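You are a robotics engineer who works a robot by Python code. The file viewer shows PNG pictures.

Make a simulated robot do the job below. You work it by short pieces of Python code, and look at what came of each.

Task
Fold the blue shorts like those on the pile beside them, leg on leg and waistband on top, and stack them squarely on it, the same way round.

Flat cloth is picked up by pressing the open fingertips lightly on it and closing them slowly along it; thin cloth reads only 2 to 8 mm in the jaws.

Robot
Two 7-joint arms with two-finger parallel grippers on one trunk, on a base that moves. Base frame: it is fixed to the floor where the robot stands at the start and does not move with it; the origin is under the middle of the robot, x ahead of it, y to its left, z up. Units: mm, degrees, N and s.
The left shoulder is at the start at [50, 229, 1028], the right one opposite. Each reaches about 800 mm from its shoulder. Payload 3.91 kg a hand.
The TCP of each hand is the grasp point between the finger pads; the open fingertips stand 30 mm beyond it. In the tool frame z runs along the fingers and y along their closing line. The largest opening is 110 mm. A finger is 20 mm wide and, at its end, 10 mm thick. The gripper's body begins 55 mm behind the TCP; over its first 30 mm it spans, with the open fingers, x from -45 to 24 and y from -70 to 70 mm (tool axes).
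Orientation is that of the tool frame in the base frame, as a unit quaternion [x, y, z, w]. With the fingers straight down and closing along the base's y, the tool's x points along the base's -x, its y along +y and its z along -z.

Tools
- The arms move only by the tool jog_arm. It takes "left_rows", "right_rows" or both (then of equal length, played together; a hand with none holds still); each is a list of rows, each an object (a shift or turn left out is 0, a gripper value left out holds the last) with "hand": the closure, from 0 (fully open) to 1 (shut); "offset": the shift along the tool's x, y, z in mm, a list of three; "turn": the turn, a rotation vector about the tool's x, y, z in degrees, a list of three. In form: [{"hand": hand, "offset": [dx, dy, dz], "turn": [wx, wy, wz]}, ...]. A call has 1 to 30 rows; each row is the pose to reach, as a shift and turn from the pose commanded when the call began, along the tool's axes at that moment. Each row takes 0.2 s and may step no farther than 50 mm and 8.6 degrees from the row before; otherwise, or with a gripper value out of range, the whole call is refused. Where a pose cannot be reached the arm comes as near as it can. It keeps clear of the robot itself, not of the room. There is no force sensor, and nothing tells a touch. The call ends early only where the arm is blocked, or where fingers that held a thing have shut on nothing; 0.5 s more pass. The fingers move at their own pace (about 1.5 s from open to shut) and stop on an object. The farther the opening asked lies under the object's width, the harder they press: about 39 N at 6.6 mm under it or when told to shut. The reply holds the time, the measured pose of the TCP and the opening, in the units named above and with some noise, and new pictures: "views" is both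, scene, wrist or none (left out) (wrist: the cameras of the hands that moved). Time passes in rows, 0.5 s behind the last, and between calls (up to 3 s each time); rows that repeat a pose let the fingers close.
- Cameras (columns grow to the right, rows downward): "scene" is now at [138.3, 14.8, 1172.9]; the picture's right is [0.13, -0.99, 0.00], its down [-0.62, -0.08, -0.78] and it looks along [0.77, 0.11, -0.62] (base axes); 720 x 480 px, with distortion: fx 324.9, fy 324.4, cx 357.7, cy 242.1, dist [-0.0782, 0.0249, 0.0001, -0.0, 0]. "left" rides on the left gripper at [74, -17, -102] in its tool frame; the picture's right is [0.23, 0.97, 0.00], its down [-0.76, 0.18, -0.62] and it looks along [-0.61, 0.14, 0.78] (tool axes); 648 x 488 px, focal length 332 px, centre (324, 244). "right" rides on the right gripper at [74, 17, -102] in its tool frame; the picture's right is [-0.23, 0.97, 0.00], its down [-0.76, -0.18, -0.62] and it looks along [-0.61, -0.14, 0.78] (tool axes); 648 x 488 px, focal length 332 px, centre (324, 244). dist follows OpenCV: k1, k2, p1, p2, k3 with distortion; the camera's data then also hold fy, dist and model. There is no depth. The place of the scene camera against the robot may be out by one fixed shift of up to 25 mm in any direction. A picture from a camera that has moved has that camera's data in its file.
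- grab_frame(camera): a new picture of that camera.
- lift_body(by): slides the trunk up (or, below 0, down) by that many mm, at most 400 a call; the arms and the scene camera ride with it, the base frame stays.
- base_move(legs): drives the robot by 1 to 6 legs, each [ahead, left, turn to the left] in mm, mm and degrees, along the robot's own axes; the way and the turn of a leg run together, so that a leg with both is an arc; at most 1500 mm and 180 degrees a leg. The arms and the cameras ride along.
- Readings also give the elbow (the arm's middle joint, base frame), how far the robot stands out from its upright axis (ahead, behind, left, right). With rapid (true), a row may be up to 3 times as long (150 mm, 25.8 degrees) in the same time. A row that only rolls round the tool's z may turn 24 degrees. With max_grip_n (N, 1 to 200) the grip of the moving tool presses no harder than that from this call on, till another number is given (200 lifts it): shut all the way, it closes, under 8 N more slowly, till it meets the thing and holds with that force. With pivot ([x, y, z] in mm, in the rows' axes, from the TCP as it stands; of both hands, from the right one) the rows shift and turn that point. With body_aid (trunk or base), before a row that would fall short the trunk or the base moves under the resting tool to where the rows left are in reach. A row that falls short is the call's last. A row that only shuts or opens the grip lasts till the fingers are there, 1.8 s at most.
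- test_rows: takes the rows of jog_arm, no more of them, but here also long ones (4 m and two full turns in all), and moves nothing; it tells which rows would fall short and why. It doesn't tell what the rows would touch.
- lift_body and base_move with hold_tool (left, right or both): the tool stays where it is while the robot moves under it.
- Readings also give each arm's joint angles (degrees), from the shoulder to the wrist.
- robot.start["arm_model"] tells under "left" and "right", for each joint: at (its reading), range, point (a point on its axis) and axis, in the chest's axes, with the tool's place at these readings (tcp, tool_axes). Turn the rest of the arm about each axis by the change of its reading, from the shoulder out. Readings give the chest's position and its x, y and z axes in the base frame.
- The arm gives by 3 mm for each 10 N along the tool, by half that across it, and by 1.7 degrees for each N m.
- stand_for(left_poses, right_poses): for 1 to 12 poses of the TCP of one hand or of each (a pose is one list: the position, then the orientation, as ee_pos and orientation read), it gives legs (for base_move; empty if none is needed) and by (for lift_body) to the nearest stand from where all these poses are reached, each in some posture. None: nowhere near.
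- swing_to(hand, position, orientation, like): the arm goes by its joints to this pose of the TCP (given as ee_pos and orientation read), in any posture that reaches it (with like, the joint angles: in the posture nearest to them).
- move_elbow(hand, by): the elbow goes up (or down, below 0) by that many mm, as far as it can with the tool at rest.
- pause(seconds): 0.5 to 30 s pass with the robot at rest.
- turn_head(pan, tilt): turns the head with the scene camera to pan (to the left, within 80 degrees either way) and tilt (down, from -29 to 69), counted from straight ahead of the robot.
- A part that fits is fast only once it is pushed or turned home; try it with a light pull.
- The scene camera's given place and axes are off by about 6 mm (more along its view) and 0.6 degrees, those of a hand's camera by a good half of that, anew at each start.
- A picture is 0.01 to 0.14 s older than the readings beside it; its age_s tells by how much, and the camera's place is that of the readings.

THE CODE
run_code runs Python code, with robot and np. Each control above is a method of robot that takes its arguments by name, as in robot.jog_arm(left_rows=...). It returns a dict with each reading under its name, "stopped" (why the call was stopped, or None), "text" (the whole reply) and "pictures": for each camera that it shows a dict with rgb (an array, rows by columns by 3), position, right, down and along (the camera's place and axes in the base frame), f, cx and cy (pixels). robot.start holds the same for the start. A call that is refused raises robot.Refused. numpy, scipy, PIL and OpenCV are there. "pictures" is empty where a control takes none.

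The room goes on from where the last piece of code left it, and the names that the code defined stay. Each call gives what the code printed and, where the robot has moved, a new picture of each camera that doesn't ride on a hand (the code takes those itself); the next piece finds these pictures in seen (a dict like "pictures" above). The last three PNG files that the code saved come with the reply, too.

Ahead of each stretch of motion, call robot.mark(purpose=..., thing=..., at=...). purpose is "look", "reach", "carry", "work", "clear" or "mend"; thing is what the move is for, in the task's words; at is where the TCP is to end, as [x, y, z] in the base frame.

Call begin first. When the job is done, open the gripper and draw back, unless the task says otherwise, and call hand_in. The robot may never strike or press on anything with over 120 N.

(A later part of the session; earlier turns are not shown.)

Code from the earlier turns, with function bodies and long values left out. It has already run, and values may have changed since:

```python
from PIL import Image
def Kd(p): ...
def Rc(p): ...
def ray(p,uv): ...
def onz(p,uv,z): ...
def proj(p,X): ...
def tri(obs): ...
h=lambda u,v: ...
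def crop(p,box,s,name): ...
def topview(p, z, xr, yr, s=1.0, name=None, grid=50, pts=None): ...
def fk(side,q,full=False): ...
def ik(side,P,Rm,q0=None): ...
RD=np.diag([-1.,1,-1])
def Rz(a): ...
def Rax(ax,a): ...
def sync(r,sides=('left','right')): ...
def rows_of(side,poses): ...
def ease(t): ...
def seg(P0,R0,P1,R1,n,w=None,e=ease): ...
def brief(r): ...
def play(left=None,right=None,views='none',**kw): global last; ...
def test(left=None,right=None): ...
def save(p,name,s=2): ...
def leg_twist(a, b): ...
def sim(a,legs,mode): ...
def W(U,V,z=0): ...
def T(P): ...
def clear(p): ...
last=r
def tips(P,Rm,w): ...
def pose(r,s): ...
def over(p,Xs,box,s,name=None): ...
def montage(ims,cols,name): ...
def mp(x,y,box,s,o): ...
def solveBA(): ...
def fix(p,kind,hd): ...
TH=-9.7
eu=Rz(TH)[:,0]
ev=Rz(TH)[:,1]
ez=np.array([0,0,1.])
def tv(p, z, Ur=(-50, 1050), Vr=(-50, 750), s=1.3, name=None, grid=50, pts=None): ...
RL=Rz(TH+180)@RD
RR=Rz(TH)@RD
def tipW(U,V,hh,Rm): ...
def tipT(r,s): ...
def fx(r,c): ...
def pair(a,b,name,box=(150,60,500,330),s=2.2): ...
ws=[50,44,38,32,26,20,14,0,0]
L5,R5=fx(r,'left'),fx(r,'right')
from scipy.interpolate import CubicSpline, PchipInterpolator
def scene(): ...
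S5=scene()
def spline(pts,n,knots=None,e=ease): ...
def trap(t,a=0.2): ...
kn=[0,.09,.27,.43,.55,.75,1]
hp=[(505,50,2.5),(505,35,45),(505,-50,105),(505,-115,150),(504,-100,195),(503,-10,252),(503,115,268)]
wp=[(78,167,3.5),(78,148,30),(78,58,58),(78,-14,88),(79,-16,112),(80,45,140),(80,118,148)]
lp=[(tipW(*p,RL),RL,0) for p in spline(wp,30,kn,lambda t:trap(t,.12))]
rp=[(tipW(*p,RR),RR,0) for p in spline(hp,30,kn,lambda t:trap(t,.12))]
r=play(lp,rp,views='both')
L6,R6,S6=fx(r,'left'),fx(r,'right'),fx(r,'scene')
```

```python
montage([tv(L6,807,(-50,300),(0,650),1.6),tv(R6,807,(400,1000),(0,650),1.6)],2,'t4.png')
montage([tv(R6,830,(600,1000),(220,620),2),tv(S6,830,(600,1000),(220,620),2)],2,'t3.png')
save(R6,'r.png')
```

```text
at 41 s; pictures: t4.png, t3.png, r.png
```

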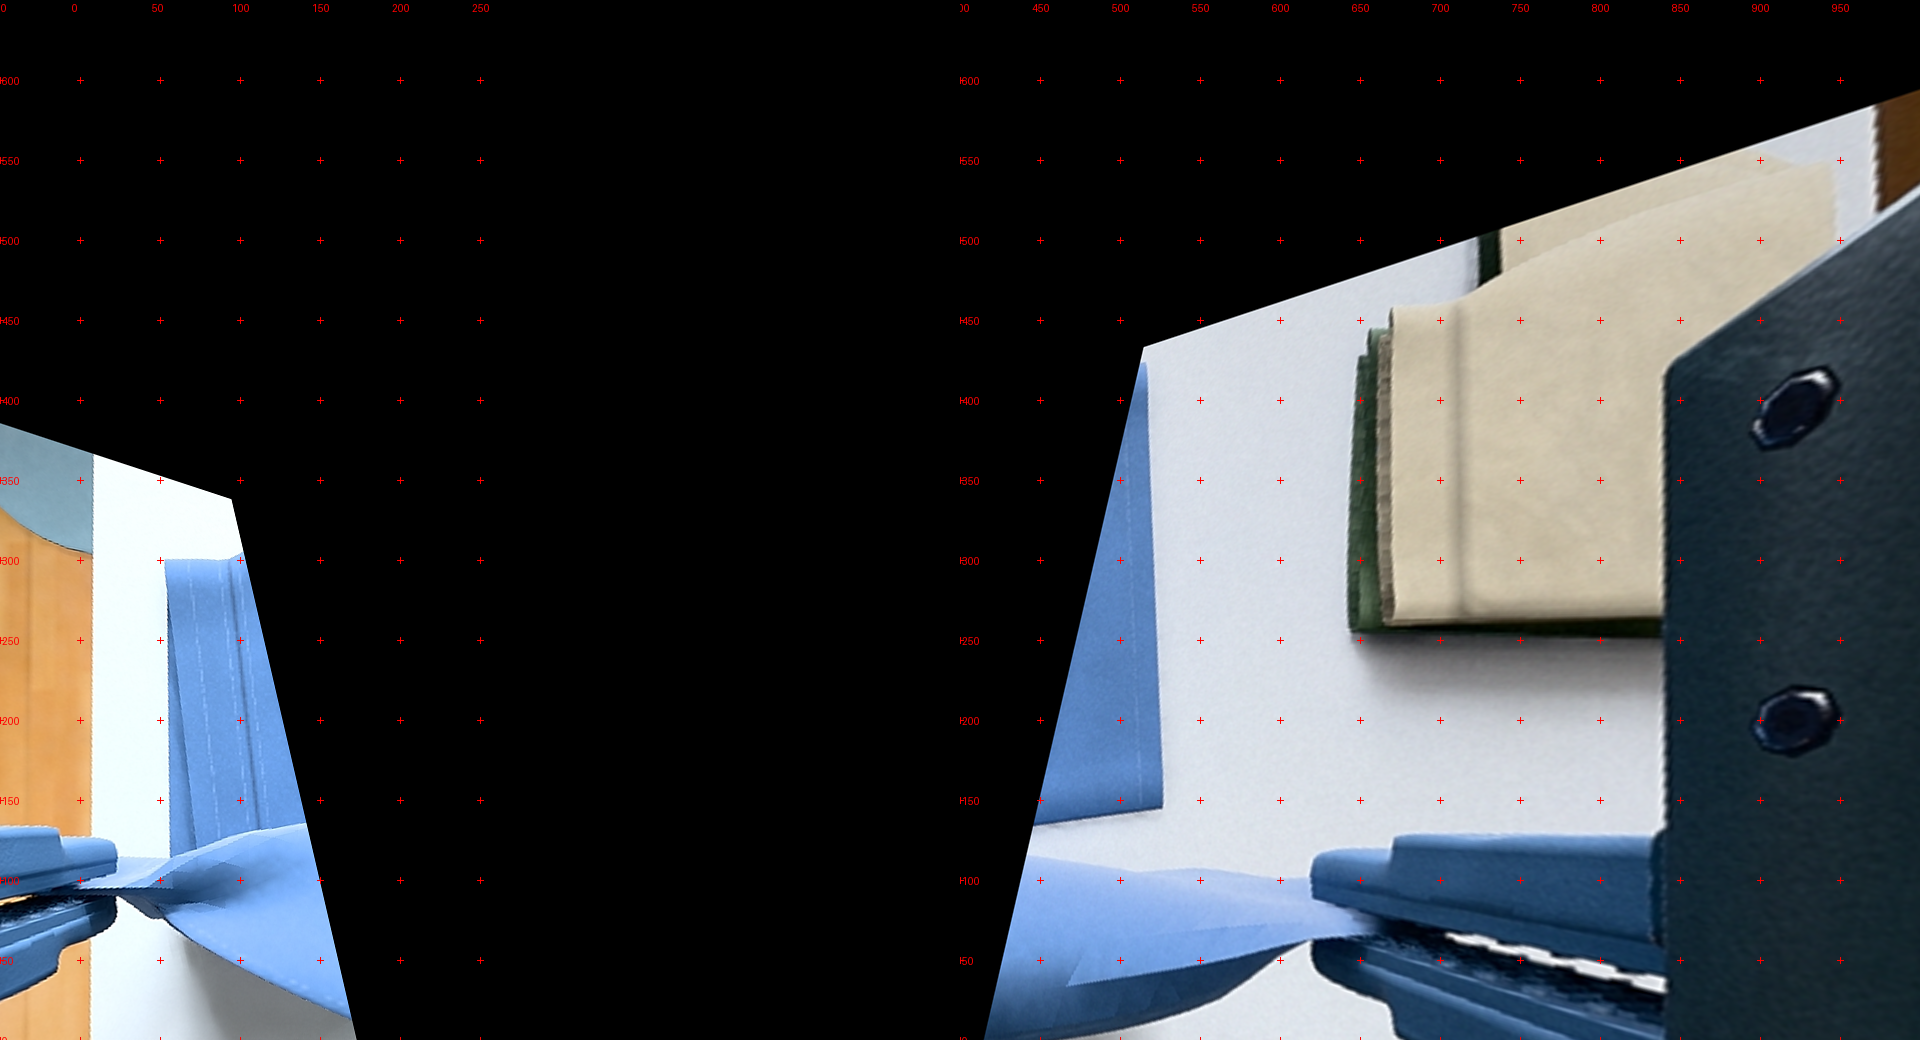

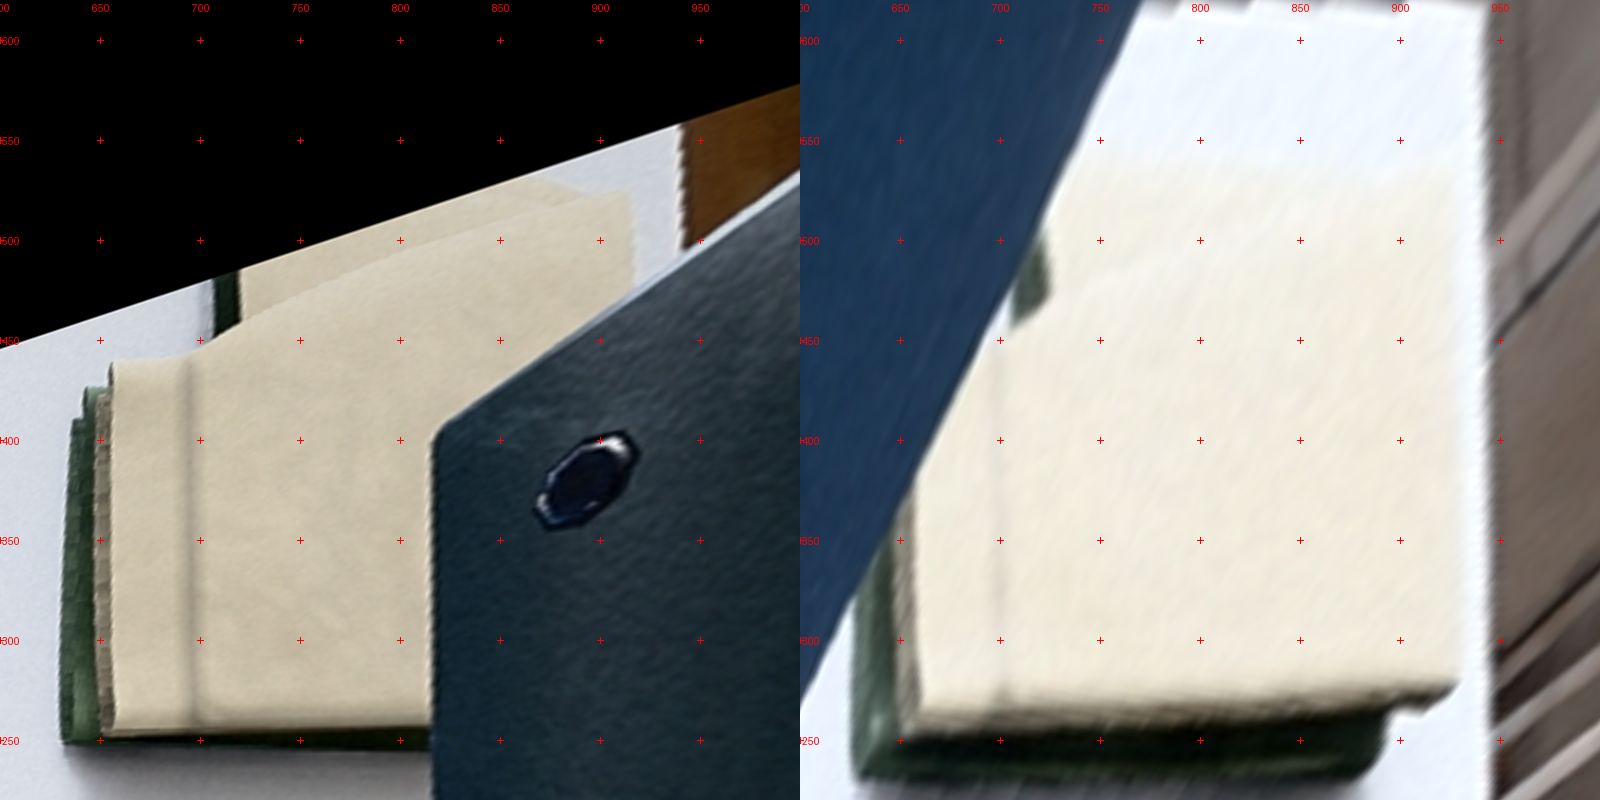

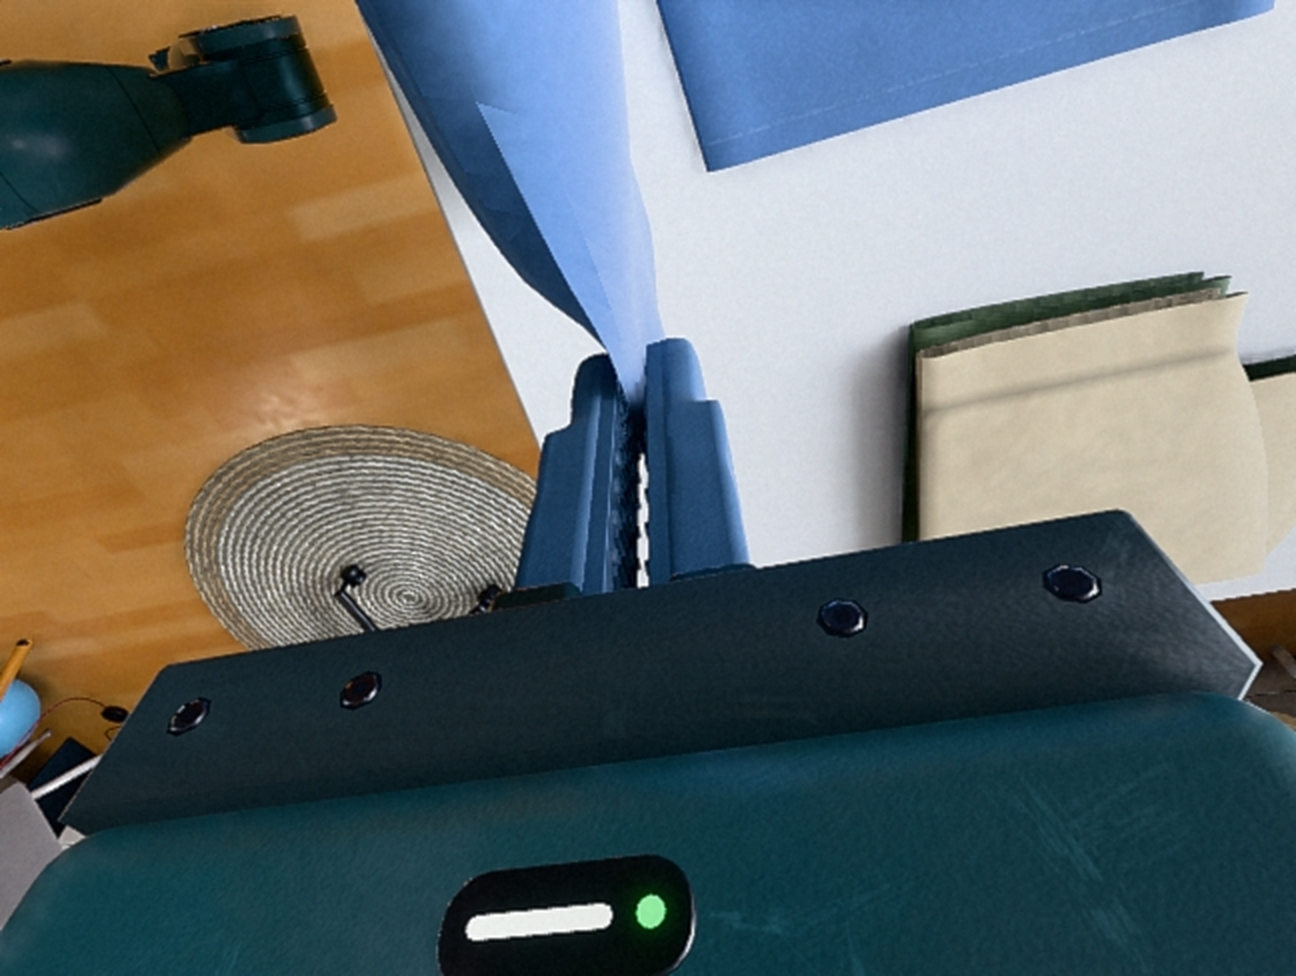

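```python
robot.mark(purpose="work",thing="fold the blue shorts leg on leg",at=[float(x) for x in tipW(495,382,25,RR)])
r=robot.base_move(legs=[[190,-20,0]],hold_tool='both');last=r;sync(r);brief(r)
print(r['text'][-300:])
print(tipT(r,'left'),tipT(r,'right'),T(r['chest position']))
L7=fix(robot.grab_frame(camera='left')['pictures']['left'],'left',81);R7=fix(robot.grab_frame(camera='right')['pictures']['right'],'right',81)
pair(L7,R7,'p.png',(0,0,648,400),1.25)
```

```text
t 45.5 stopped None base [657.7, -513.5, 81.1] chest [656.7, -510.3, 1027.0] out [410.0, 300.0, 550.0, 500.0]
  left [479.6, -125.8, 977.3] [0.996, -0.086, -0.002, -0.002] w 4.6 q [139.9, 56.6, -119.4, 121.6, -61.4, 89.2, -33.2] elb [211.9, -260.9, 1162.0]
  right [895.9, -200.2, 1096.7] [0.083, 0.997, 0.001, -0.001] w 4.6 q [144.9, 45.2, -106.8, 107.3, -47.2, 101.4, -28.6] elb [1115.9, -392.1, 1213.0]
 -392.1, 1213.0]
trunk travel left (down, up): [-247.0, 256.0]
robot x, y, heading: [657.7, -513.5, 81.1]
stands out: [410.0, 300.0, 550.0, 500.0]
chest position: [656.7, -510.3, 1027.0]
chest axes: [[0.1549, 0.9879, 0.0001], [-0.9879, 0.1549, 0.0], [0.0, -0.0001, 1.0]]
head pan, tilt: [-12.0, 41.9]
[ 79.8 117.5 148.3] [502.8 114.2 267.7] [ 319.3 -231.8 1027. ]
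at 46 s; pictures: scene, p.png
```

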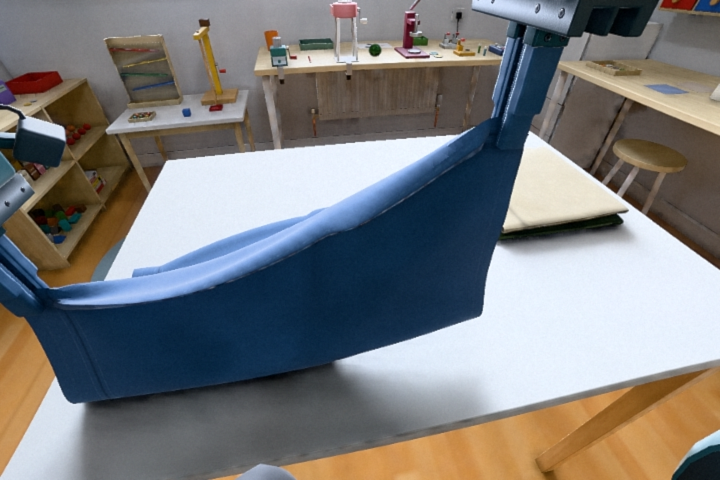

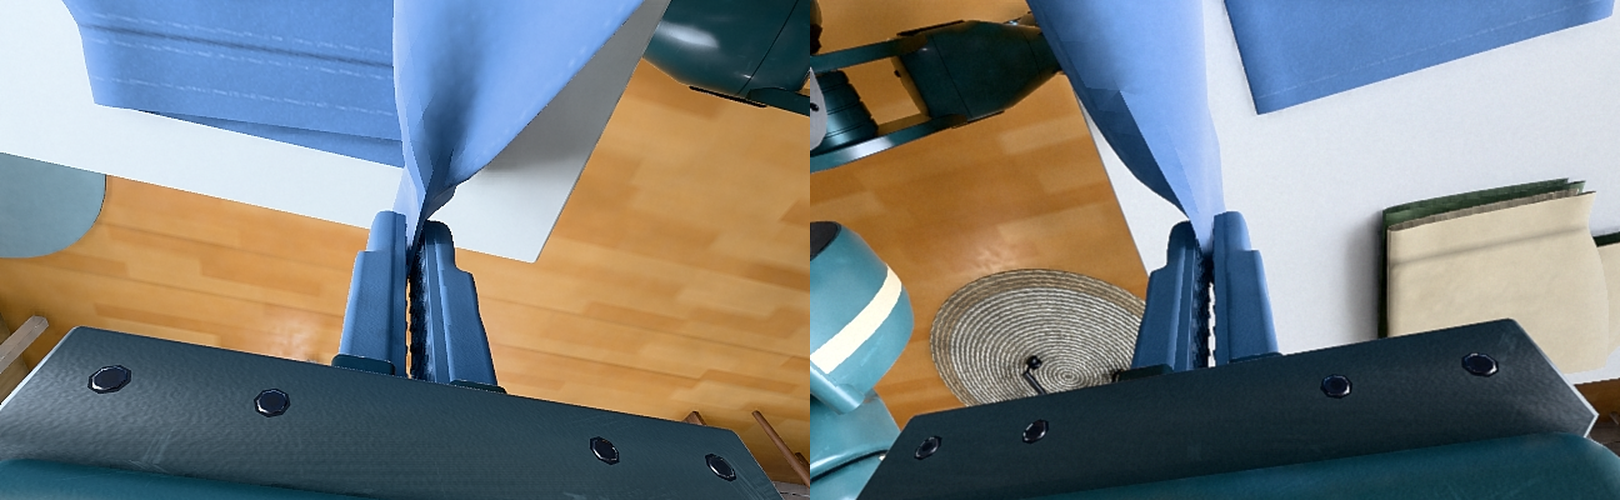

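```python
kn=[0,.25,.5,.75,1]
hp=[tipT(last,'right'),(501,192,232),(499,270,172),(496,338,100),(494,381,26)]
wp=[tipT(last,'left'),(80,160,134),(80,202,104),(79,240,66),(78,262,26)]
n=18;e=lambda t:trap(t,.22)
ts=[e(i/n) for i in range(1,n+1)]
lp=[(tipW(*p,Rax(eu,-20*t)@RL),Rax(eu,-20*t)@RL,0) for p,t in zip(spline(wp,n,kn,e),ts)]
rp=[(tipW(*p,Rax(eu,-6*t)@RR),Rax(eu,-6*t)@RR,0) for p,t in zip(spline(hp,n,kn,e),ts)]
print([round(float(np.linalg.norm(a-b))) for a,b in zip(spline(wp,n,kn,e),spline(hp,n,kn,e))])
t=test(lp,rp)
if 'every row is in reach' in t['text']:
    r=play(lp,rp,views='both')
    L8,R8,S8=fx(r,'left'),fx(r,'right'),fx(r,'scene')
    print(tipT(r,'left'),tipT(r,'right'))
    save(S8,'s.png');pair(L8,R8,'p.png',(0,0,648,400),1.25)
    montage([tv(L8,813,(-30,220),(150,400),3),tv(R8,813,(380,630),(250,500),3)],2,'t4.png')
```

```text
[439, 439, 437, 436, 434, 433, 432, 431, 430, 429, 429, 430, 430, 431, 431, 432, 433, 433]
every row is in reach
t 50.5 stopped None base [657.7, -513.4, 81.1] chest [656.8, -510.1, 1026.6] out [680.0, 300.0, 450.0, 360.0]
  left [503.6, 27.1, 853.2] [0.982, -0.084, -0.016, 0.17] w 4.6 q [108.2, 30.8, -122.1, 70.6, -57.2, 92.0, -59.7] elb [337.1, -141.0, 1102.1]
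  right [932.3, 67.3, 855.4] [0.086, 0.995, -0.05, -0.004] w 4.6 q [100.6, 13.9, -116.2, 41.5, -63.0, 88.0, -65.6] elb [993.8, -207.1, 1074.0]
[ 77.8 262.   25.9] [493.7 381.   26.6]
at 51 s; pictures: scene, s.png, p.png, t4.png
```

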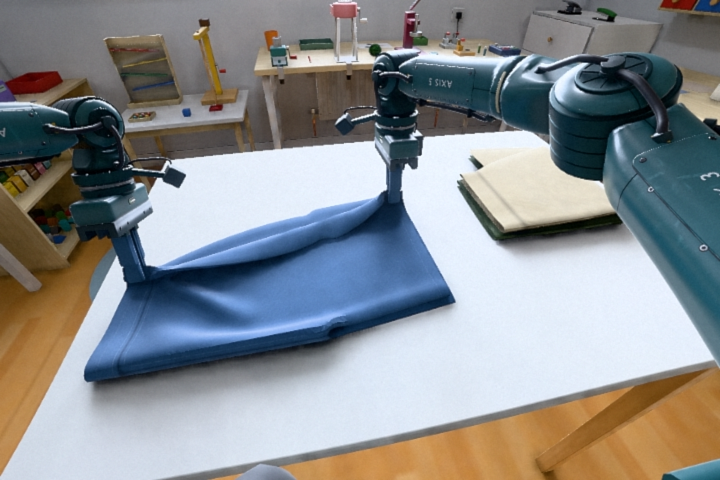

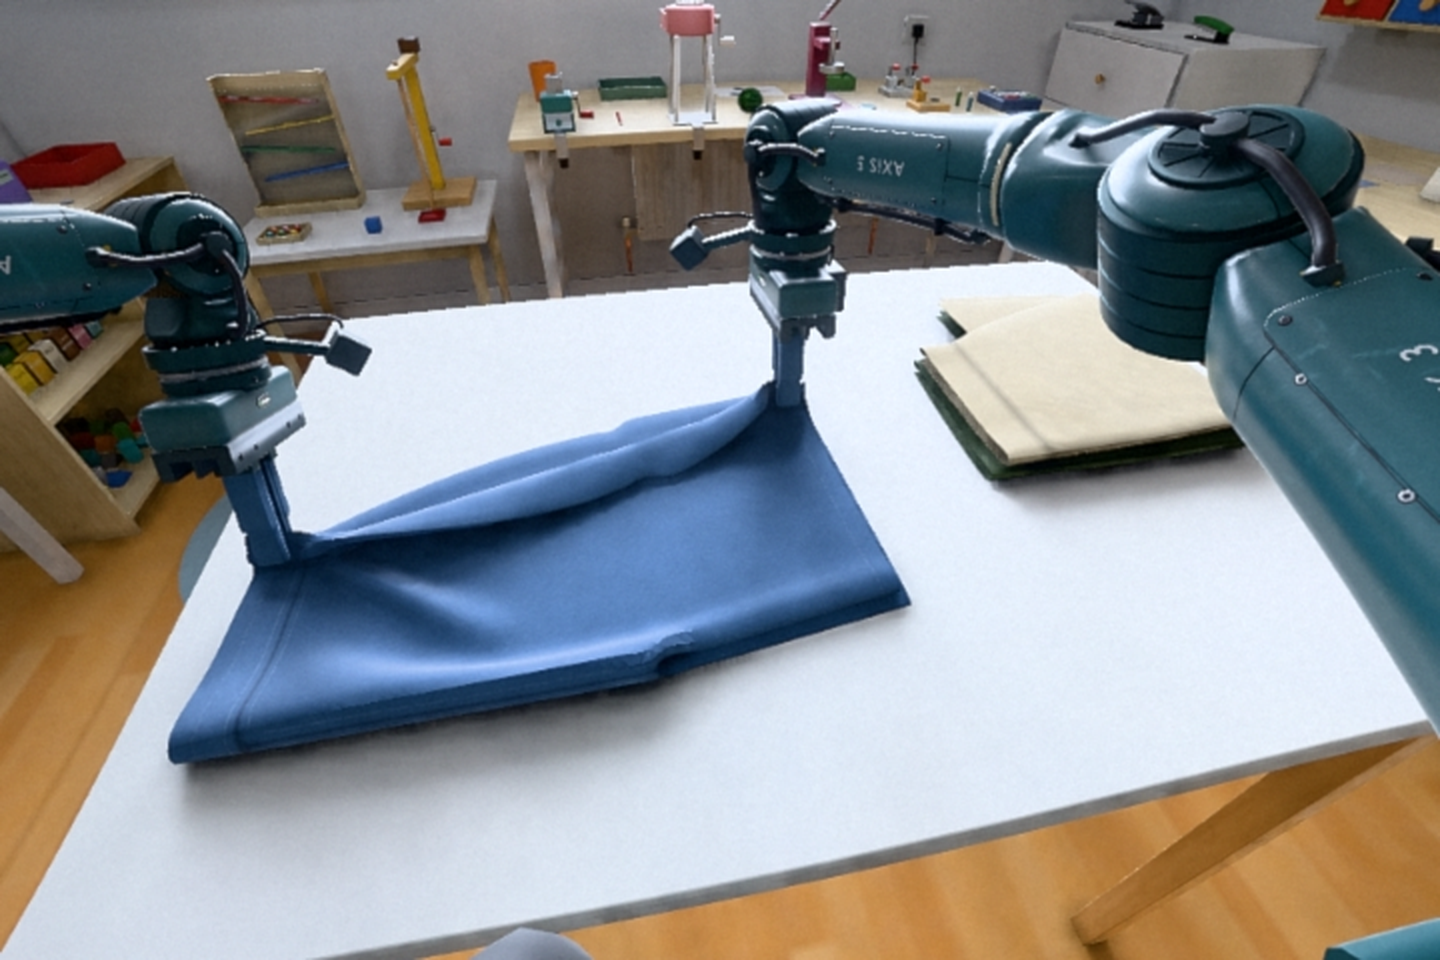

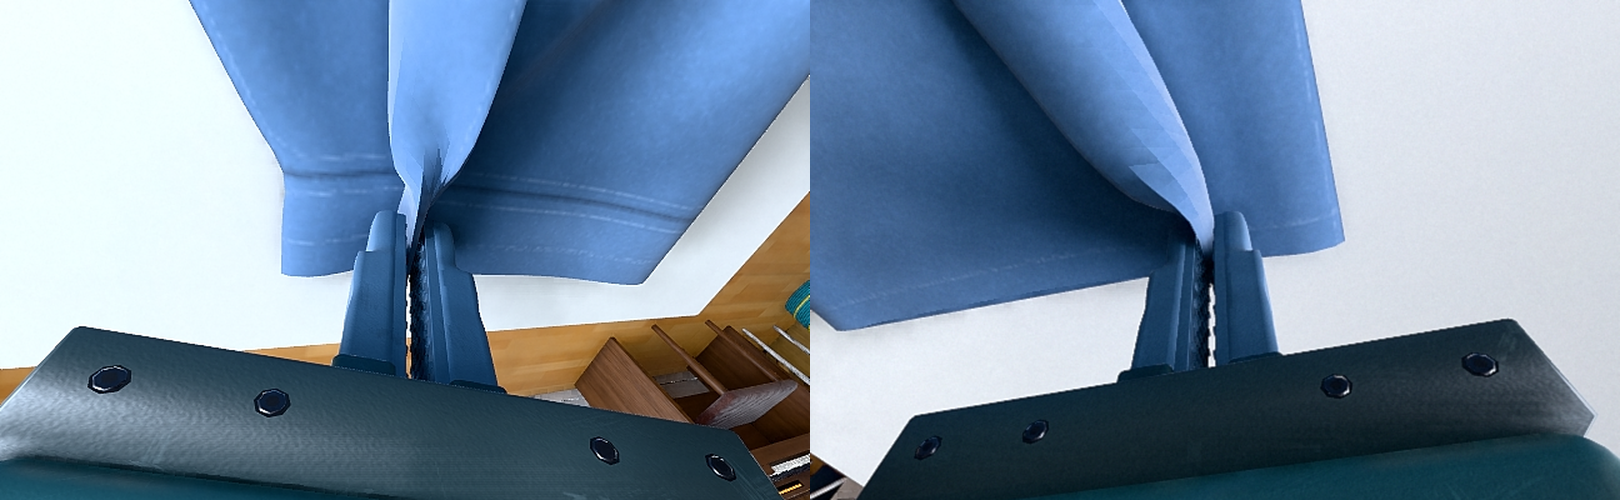

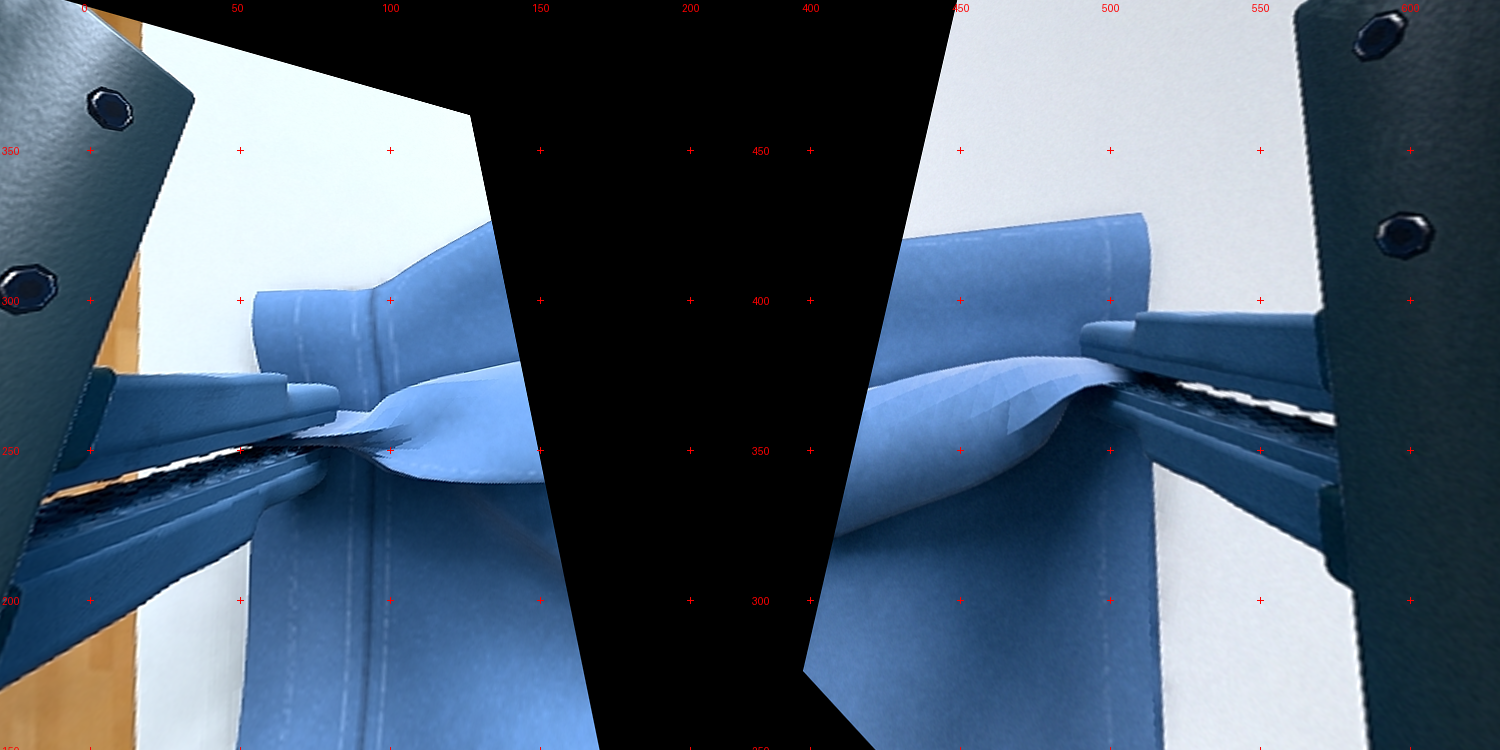

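```python
def sweep(U,V0,a0,a1,R0,Uend):
    dV=[0,1,6,14,24,34,44,52,58,60,58,54]
    hh=[24,22,21,22,24,28,34,46,64,86,108,120]
    ws=[16,30,42,46,46,46,46,46,46,46,46,46]
    fa=[.1,.25,.42,.58,.72,.84,.93,1,1,1,1,1]
    out=[]
    for i,(d,z,w,f) in enumerate(zip(dV,hh,ws,fa)):
        a=a0+(a1-a0)*f;Rm=Rax(eu,a)@R0;ar=np.radians(a)
        u=U+(Uend-U)*max(0,(i-7)/4)
        out.append((tipW(u,V0-2+d+w/2*np.cos(ar),z+w/2*np.sin(ar),Rm),Rm,w))
    return out
lp=sweep(78,262,-20,14,RL,85);rp=sweep(494,381,-6,24,RR,494)
t=test(lp,rp)
if 'every row is in reach' in t['text']:
    robot.mark(purpose="clear",thing="the blue shorts' folded edge",at=[float(x) for x in rp[-1][0]])
    r=play(lp,rp,views='both')
    L9,R9,S9=fx(r,'left'),fx(r,'right'),fx(r,'scene')
    print(tipT(r,'left'),tipT(r,'right'))
    save(S9,'s.png');pair(L9,R9,'p.png',(0,0,648,400),1.25)
    tv(S9,815,(-30,650),(0,520),2,name='t2.png')
```

```text
every row is in reach
t 53.8 stopped None base [657.7, -513.4, 81.1] chest [656.8, -510.0, 1027.0] out [720.0, 300.0, 470.0, 390.0]
  left [520.4, 82.6, 953.6] [0.989, -0.085, 0.009, -0.123] w 45.5 q [123.3, 36.4, -121.2, 83.9, -72.0, 72.8, -50.4] elb [304.0, -178.9, 1161.1]
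  right [942.3, 124.2, 956.2] [0.084, 0.975, 0.206, 0.017] w 46.0 q [113.2, 20.3, -117.5, 56.8, -74.7, 66.9, -55.6] elb [1023.1, -237.0, 1135.9]
[ 85.  337.  125.5] [493.9 453.9 129.8]
at 54 s; pictures: scene, s.png, p.png, t2.png
```

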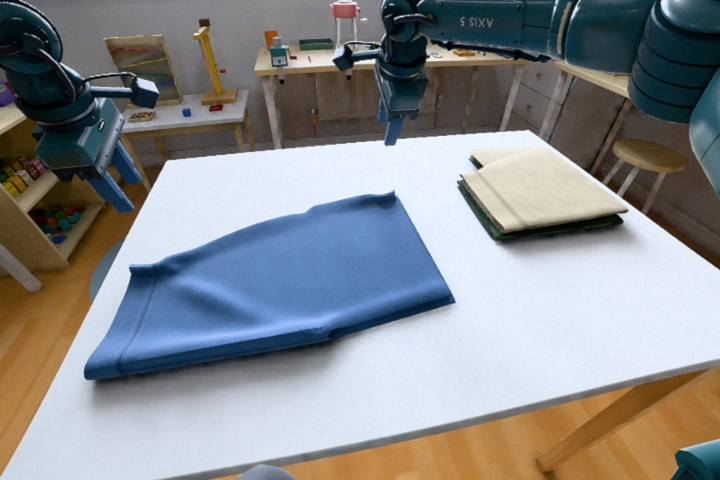

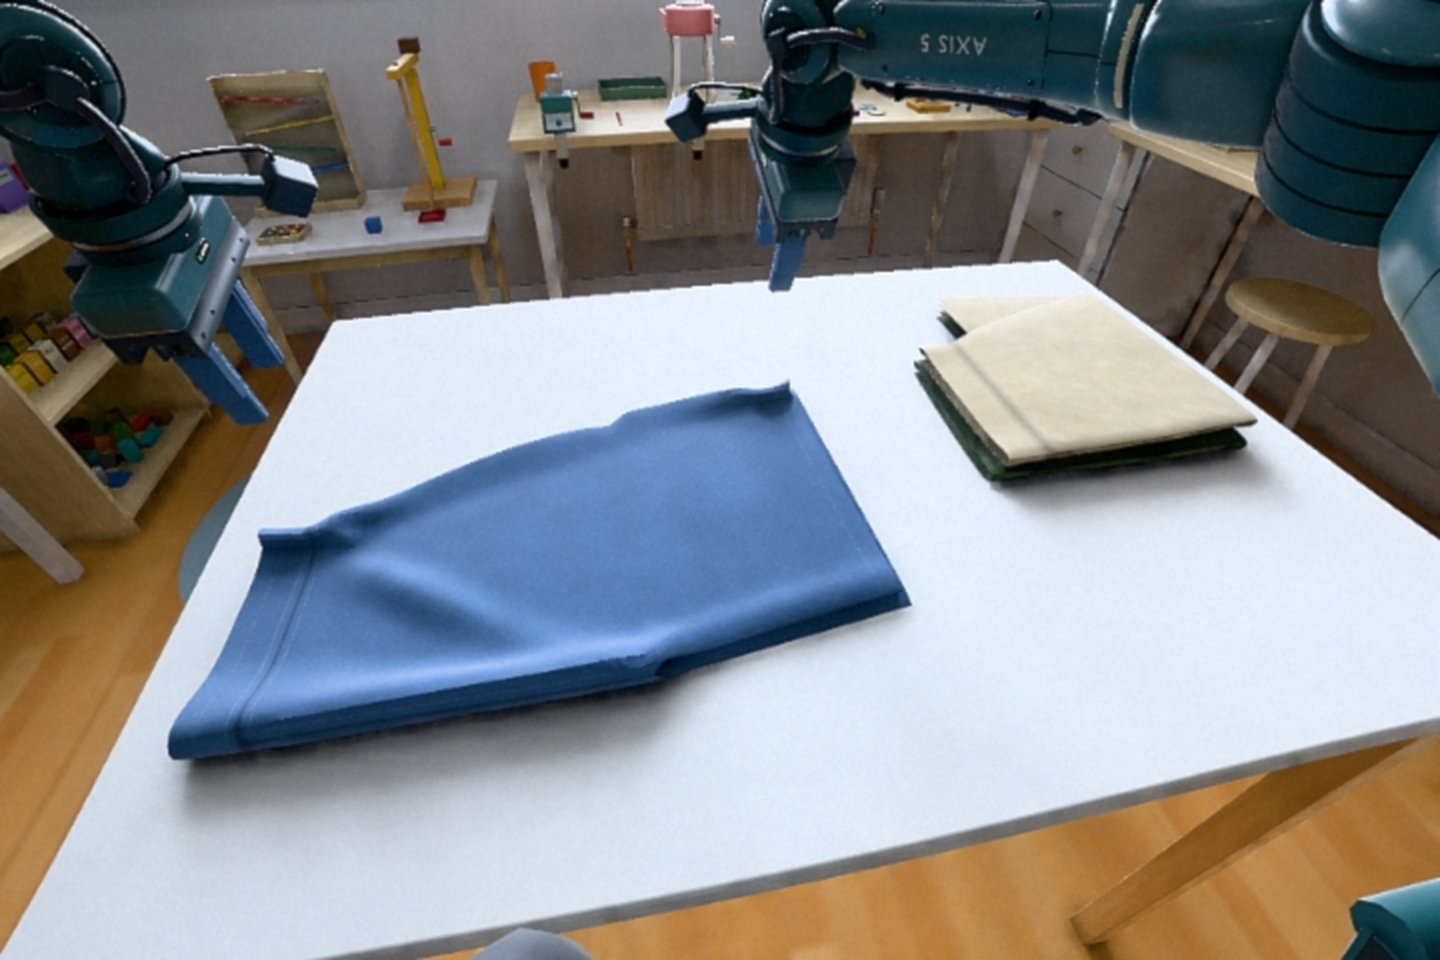

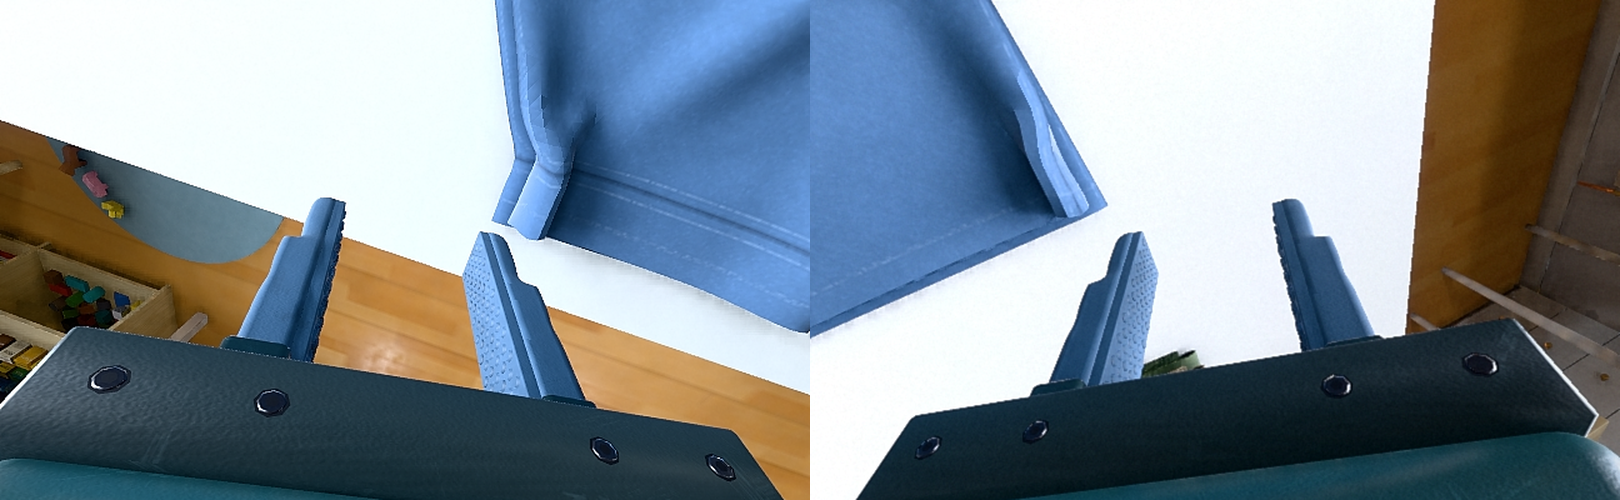

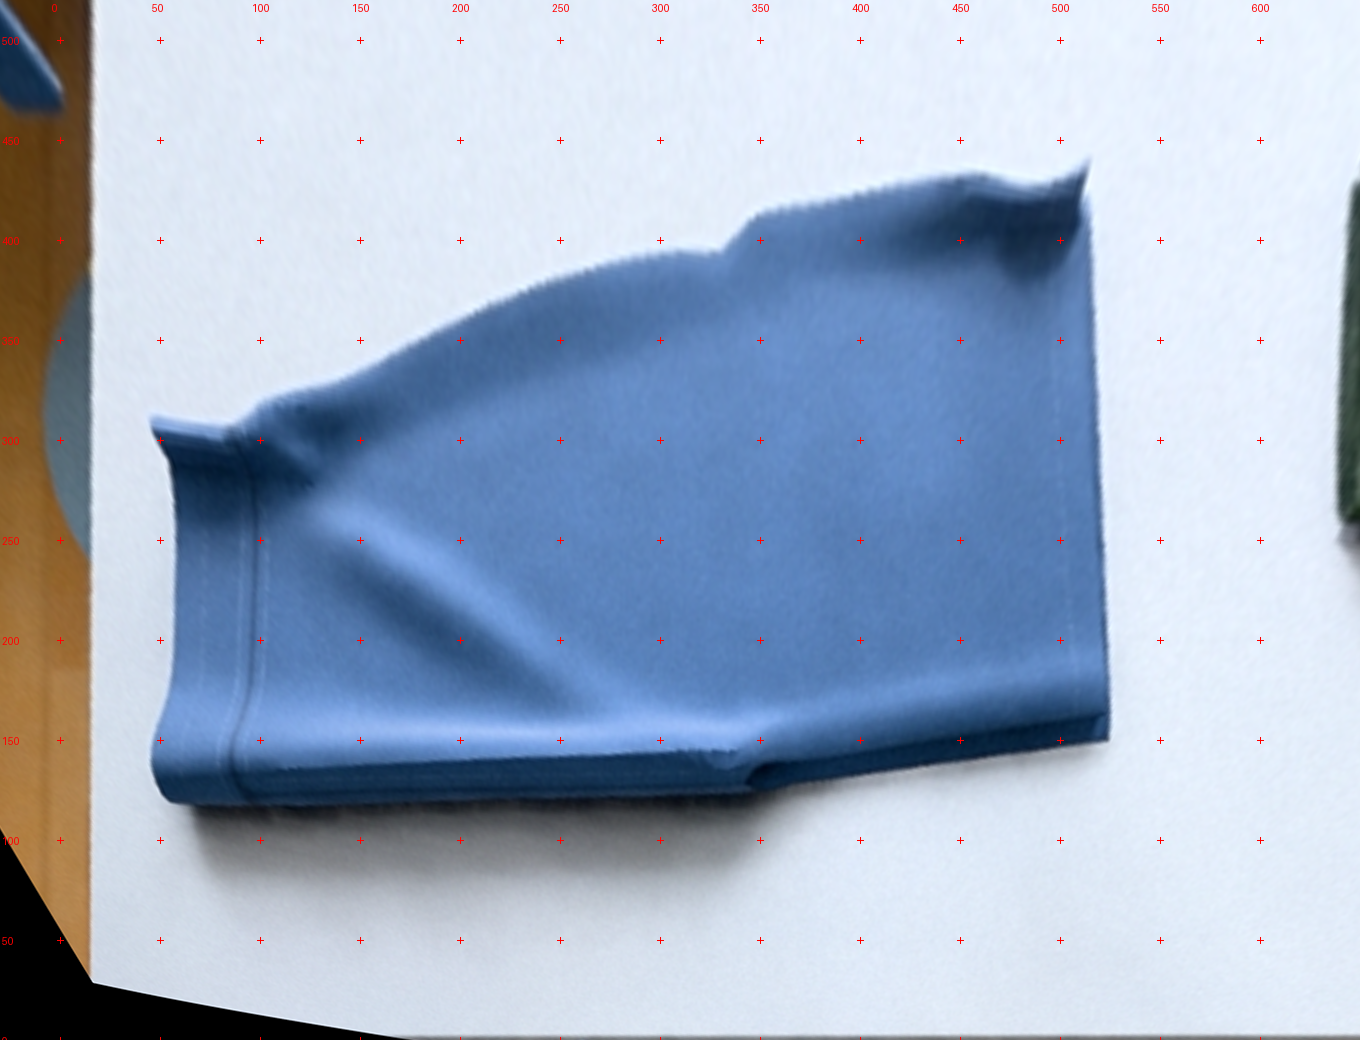

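```python
def cr(p,box,s):
    im=Image.fromarray(p['rgb']).crop(box); return im.resize((im.width*s,im.height*s),Image.BICUBIC)
montage([cr(L9,(370,40,530,210),5),cr(R9,(120,20,280,190),5)],2,'c1.png')
cr(S9,(445,135,640,250),8).save('c2.png')
montage([tv(S9,830,(600,1000),(220,620),2),tv(R7,830,(600,1000),(220,620),2)],2,'t3.png')
```

```text
at 54 s; pictures: c1.png, c2.png, t3.png
```

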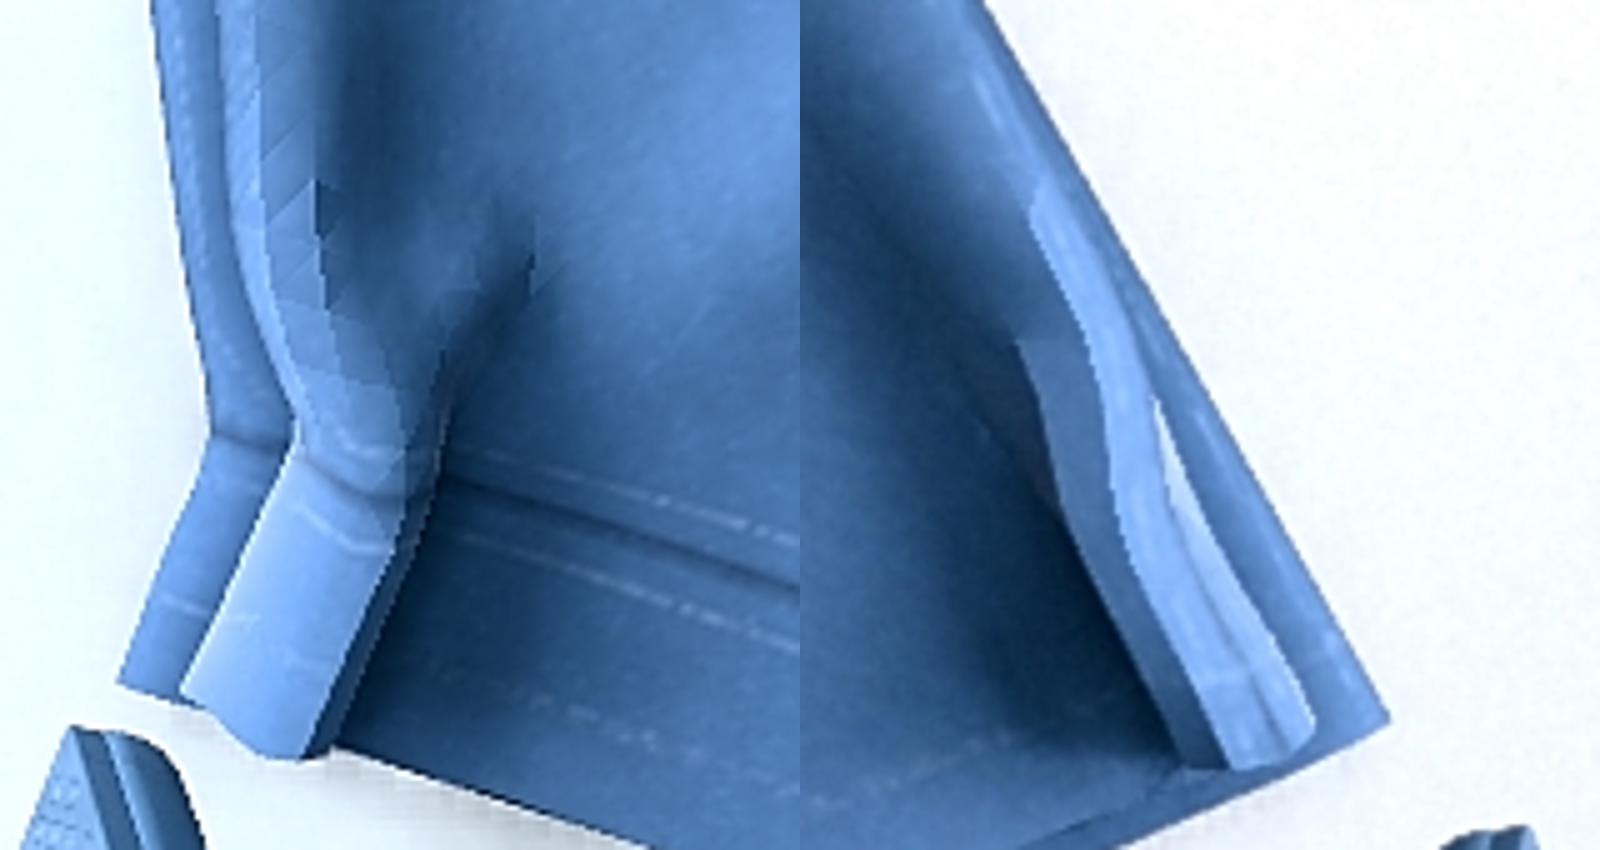

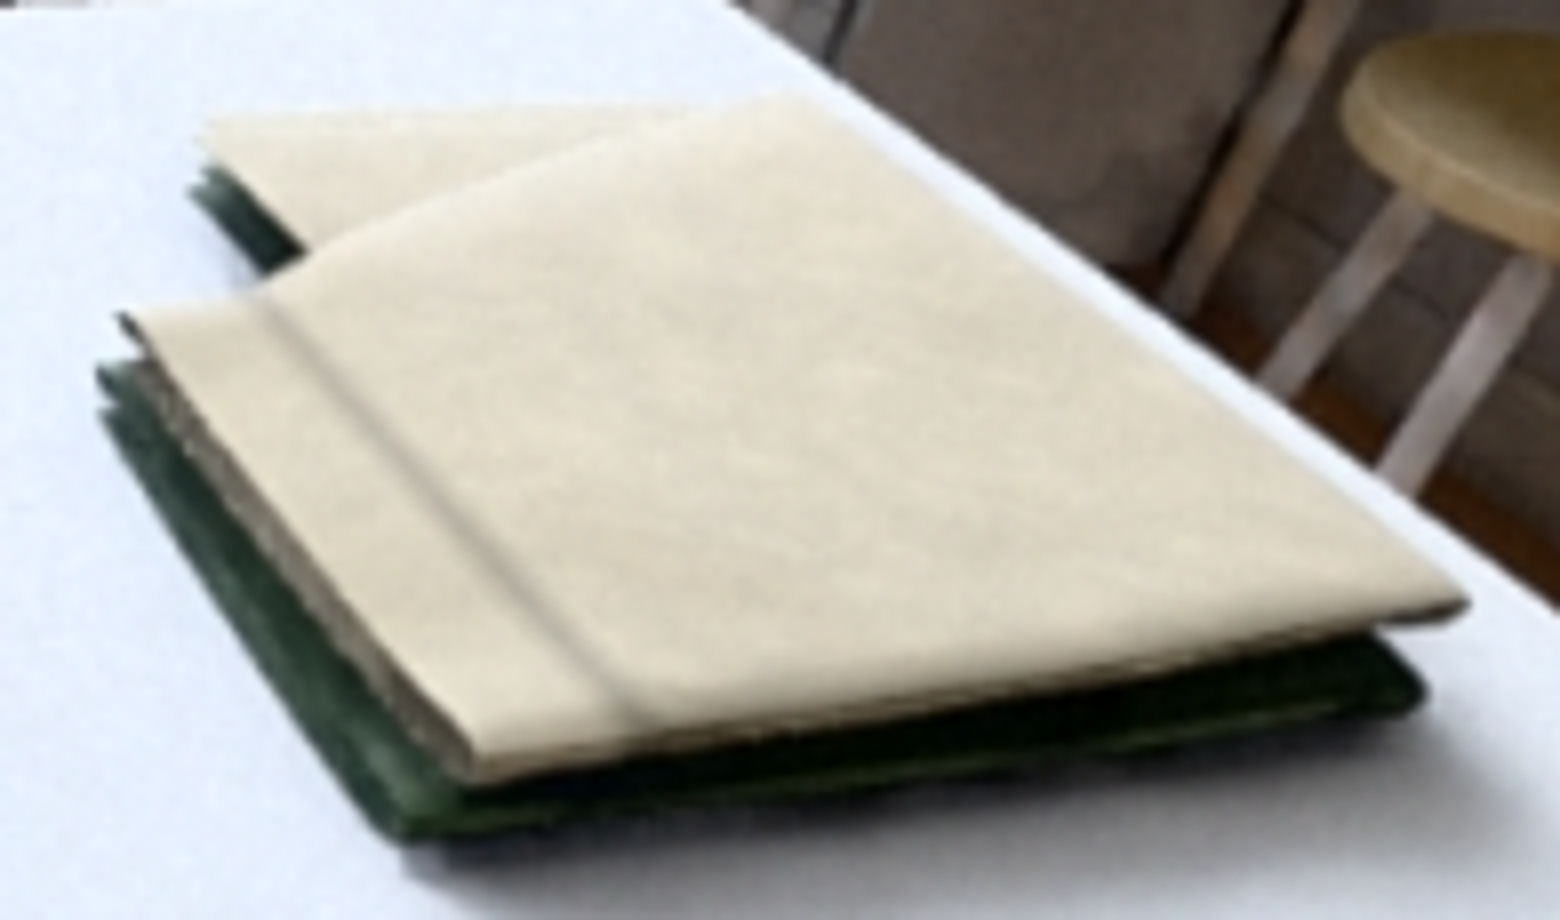

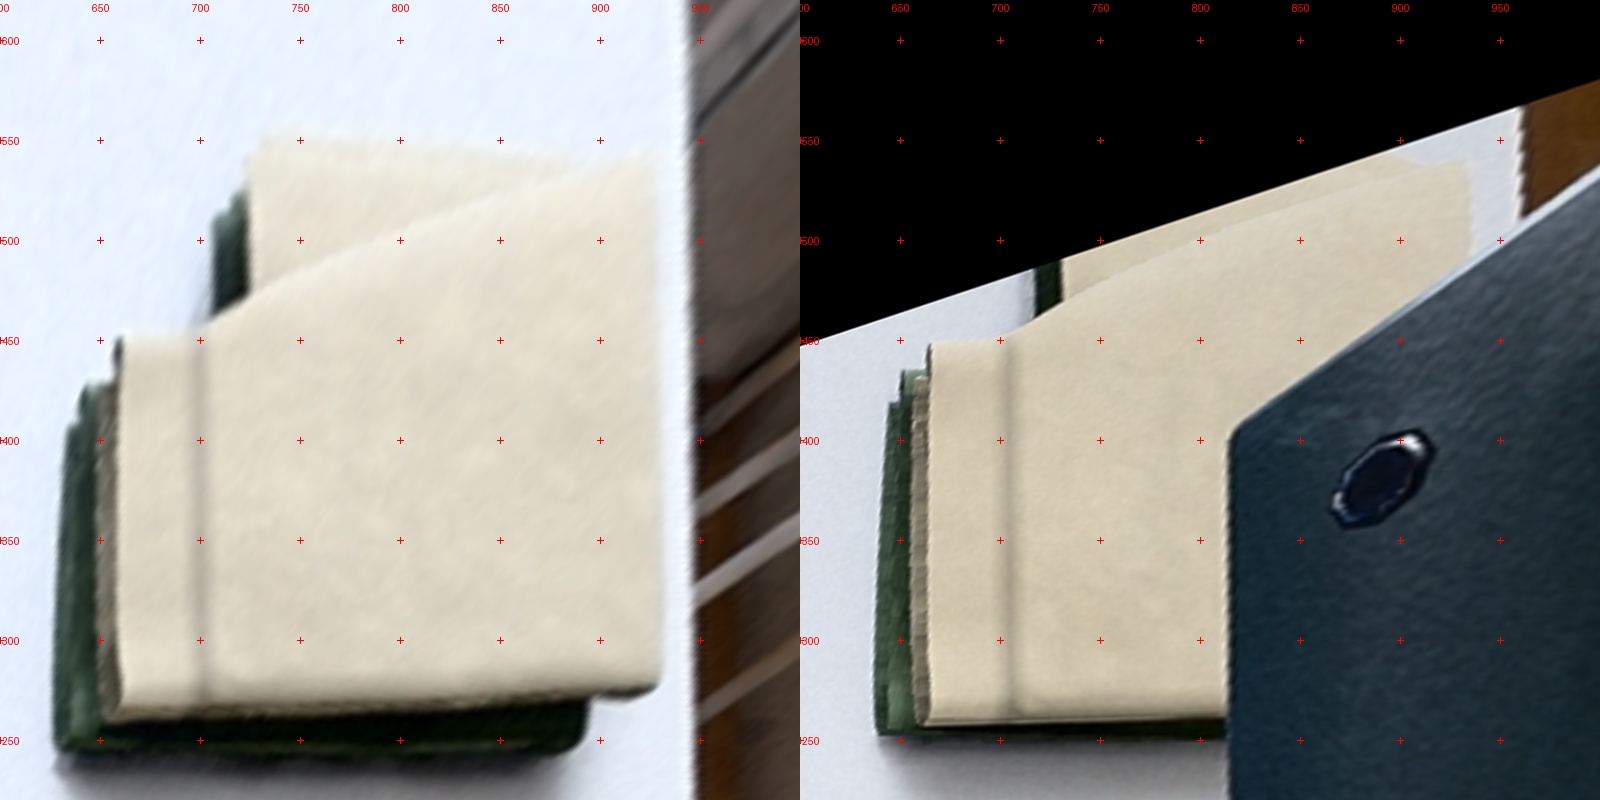

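```python
def segd(a,b,c,d):
    s=np.linspace(0,1,25)[:,None];A=a+(b-a)*s;B=c+(d-c)*s
    return np.min(np.linalg.norm(A[:,None]-B[None],axis=2))
def armgeo(side,P,Rm,sw=45):
    # chest frame; returns reach and capsules with an elbow swivel sw (0 = out, 90 = up)
    sg=1 if side=='left' else -1;Sh=np.array([50,sg*229.,0]);Wr=P-190*Rm[:,2]
    d=np.linalg.norm(Wr-Sh);n=(Wr-Sh)/d;dd=min(d,610);a=(310.7**2-300.7**2+dd*dd)/(2*dd);rr=np.sqrt(max(310.7**2-a*a,0))
    up=ez-n*n[2];up/=np.linalg.norm(up);out=np.cross(up,n)*sg
    E=Sh+n*a+rr*(np.cos(np.radians(sw))*out+np.sin(np.radians(sw))*up)
    caps=[(Sh,E,62),(E,E+(Wr-E)*.5,52),(E,Wr,42),(Wr,P-90*Rm[:,2],45),(P-75*Rm[:,2]-45*Rm[:,1]-10*Rm[:,0],P-75*Rm[:,2]+45*Rm[:,1]-10*Rm[:,0],36),(P-115*Rm[:,2],P-112*Rm[:,2]+85*Rm[:,0],22)]
    return d,caps
RN=Rz(TH+90)@RD;RF=Rz(TH+270)@RD   # near hand: camera to the robot; far hand: camera away
def ori(R0,fw,side_t=0,yaw=0): return Rz(yaw)@Rax(ev,side_t)@Rax(eu,fw)@R0
def evalstand(Uc,Dd,phi,zc,posesL,posesR,sw=35):
    Rb=Rz(TH+90-phi);O=W(Uc,-Dd,zc);o=[]
    for (Pl,Rl),(Pr,Rr) in zip(posesL,posesR):
        dl,cl=armgeo('left',Rb.T@(Pl-O),Rb.T@Rl,sw);dr,cr_=armgeo('right',Rb.T@(Pr-O),Rb.T@Rr,sw)
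        o.append((dl,dr,min(segd(a[0],a[1],b[0],b[1])-a[2]-b[2] for a in cl for b in cr_)))
    return np.array(o)
print(ori(RN,0,30)[:,2]@eu)
for fw in (0,10,20):
    Rl,Rr=ori(RF,fw),ori(RN,fw)
    print('pick',fw,evalstand(319,232,-.8,1027,[(tipW(321,362,8,Rl),Rl)],[(tipW(327,145,8,Rr),Rr)]))
res=[]
for fw in (15,25):
  for st_end in (0,20):
    best=[]
    for phi in (0,10,20,30,40):
      for Uc in range(700,1001,30):
        pl=[];pr=[]
        for U,hh,s_ in ((705,250,0),(810,150,st_end/2),(900,55,st_end)):
            Rl,Rr=ori(RF,fw,s_),ori(RN,fw,s_);pl.append((tipW(U-3,512,hh,Rl),Rl));pr.append((tipW(U+3,295,hh,Rr),Rr))
        o=evalstand(Uc,200,phi,1130,pl,pr);best.append((round(o[:,:2].max()),round(o[:,2].min()),phi,Uc))
    print(fw,st_end,sorted([b for b in best if b[1]>10])[:6], sorted(best)[:2])
```

```text
-0.5
pick 0 [[594.2 391.6  32.7]]
pick 10 [[559.3 360.7  64.2]]
pick 20 [[525.9 332.4  86.5]]
15 0 [(594, 42, 30, 760), (597, 60, 40, 700), (600, 15, 20, 820), (606, 47, 30, 730), (608, 35, 30, 790), (608, 55, 40, 730)] [(594, 42, 30, 760), (597, 60, 40, 700)]
15 20 [(611, 44, 40, 730), (615, 35, 30, 790), (620, 48, 40, 760), (624, 27, 30, 820), (630, 46, 40, 700), (632, 41, 30, 760)] [(611, 44, 40, 730), (615, 35, 30, 790)]
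25 0 [(561, 58, 30, 760), (561, 73, 40, 700), (570, 36, 20, 820), (572, 69, 40, 730), (575, 52, 30, 790), (578, 62, 30, 730)] [(561, 58, 30, 760), (561, 73, 40, 700)]
25 20 [(582, 69, 40, 730), (585, 52, 30, 790), (585, 62, 40, 760), (591, 29, 20, 850), (592, 44, 30, 820), (599, 54, 40, 790)] [(582, 69, 40, 730), (585, 52, 30, 790)]
at 54 s; pictures: none, as the robot has not moved
```

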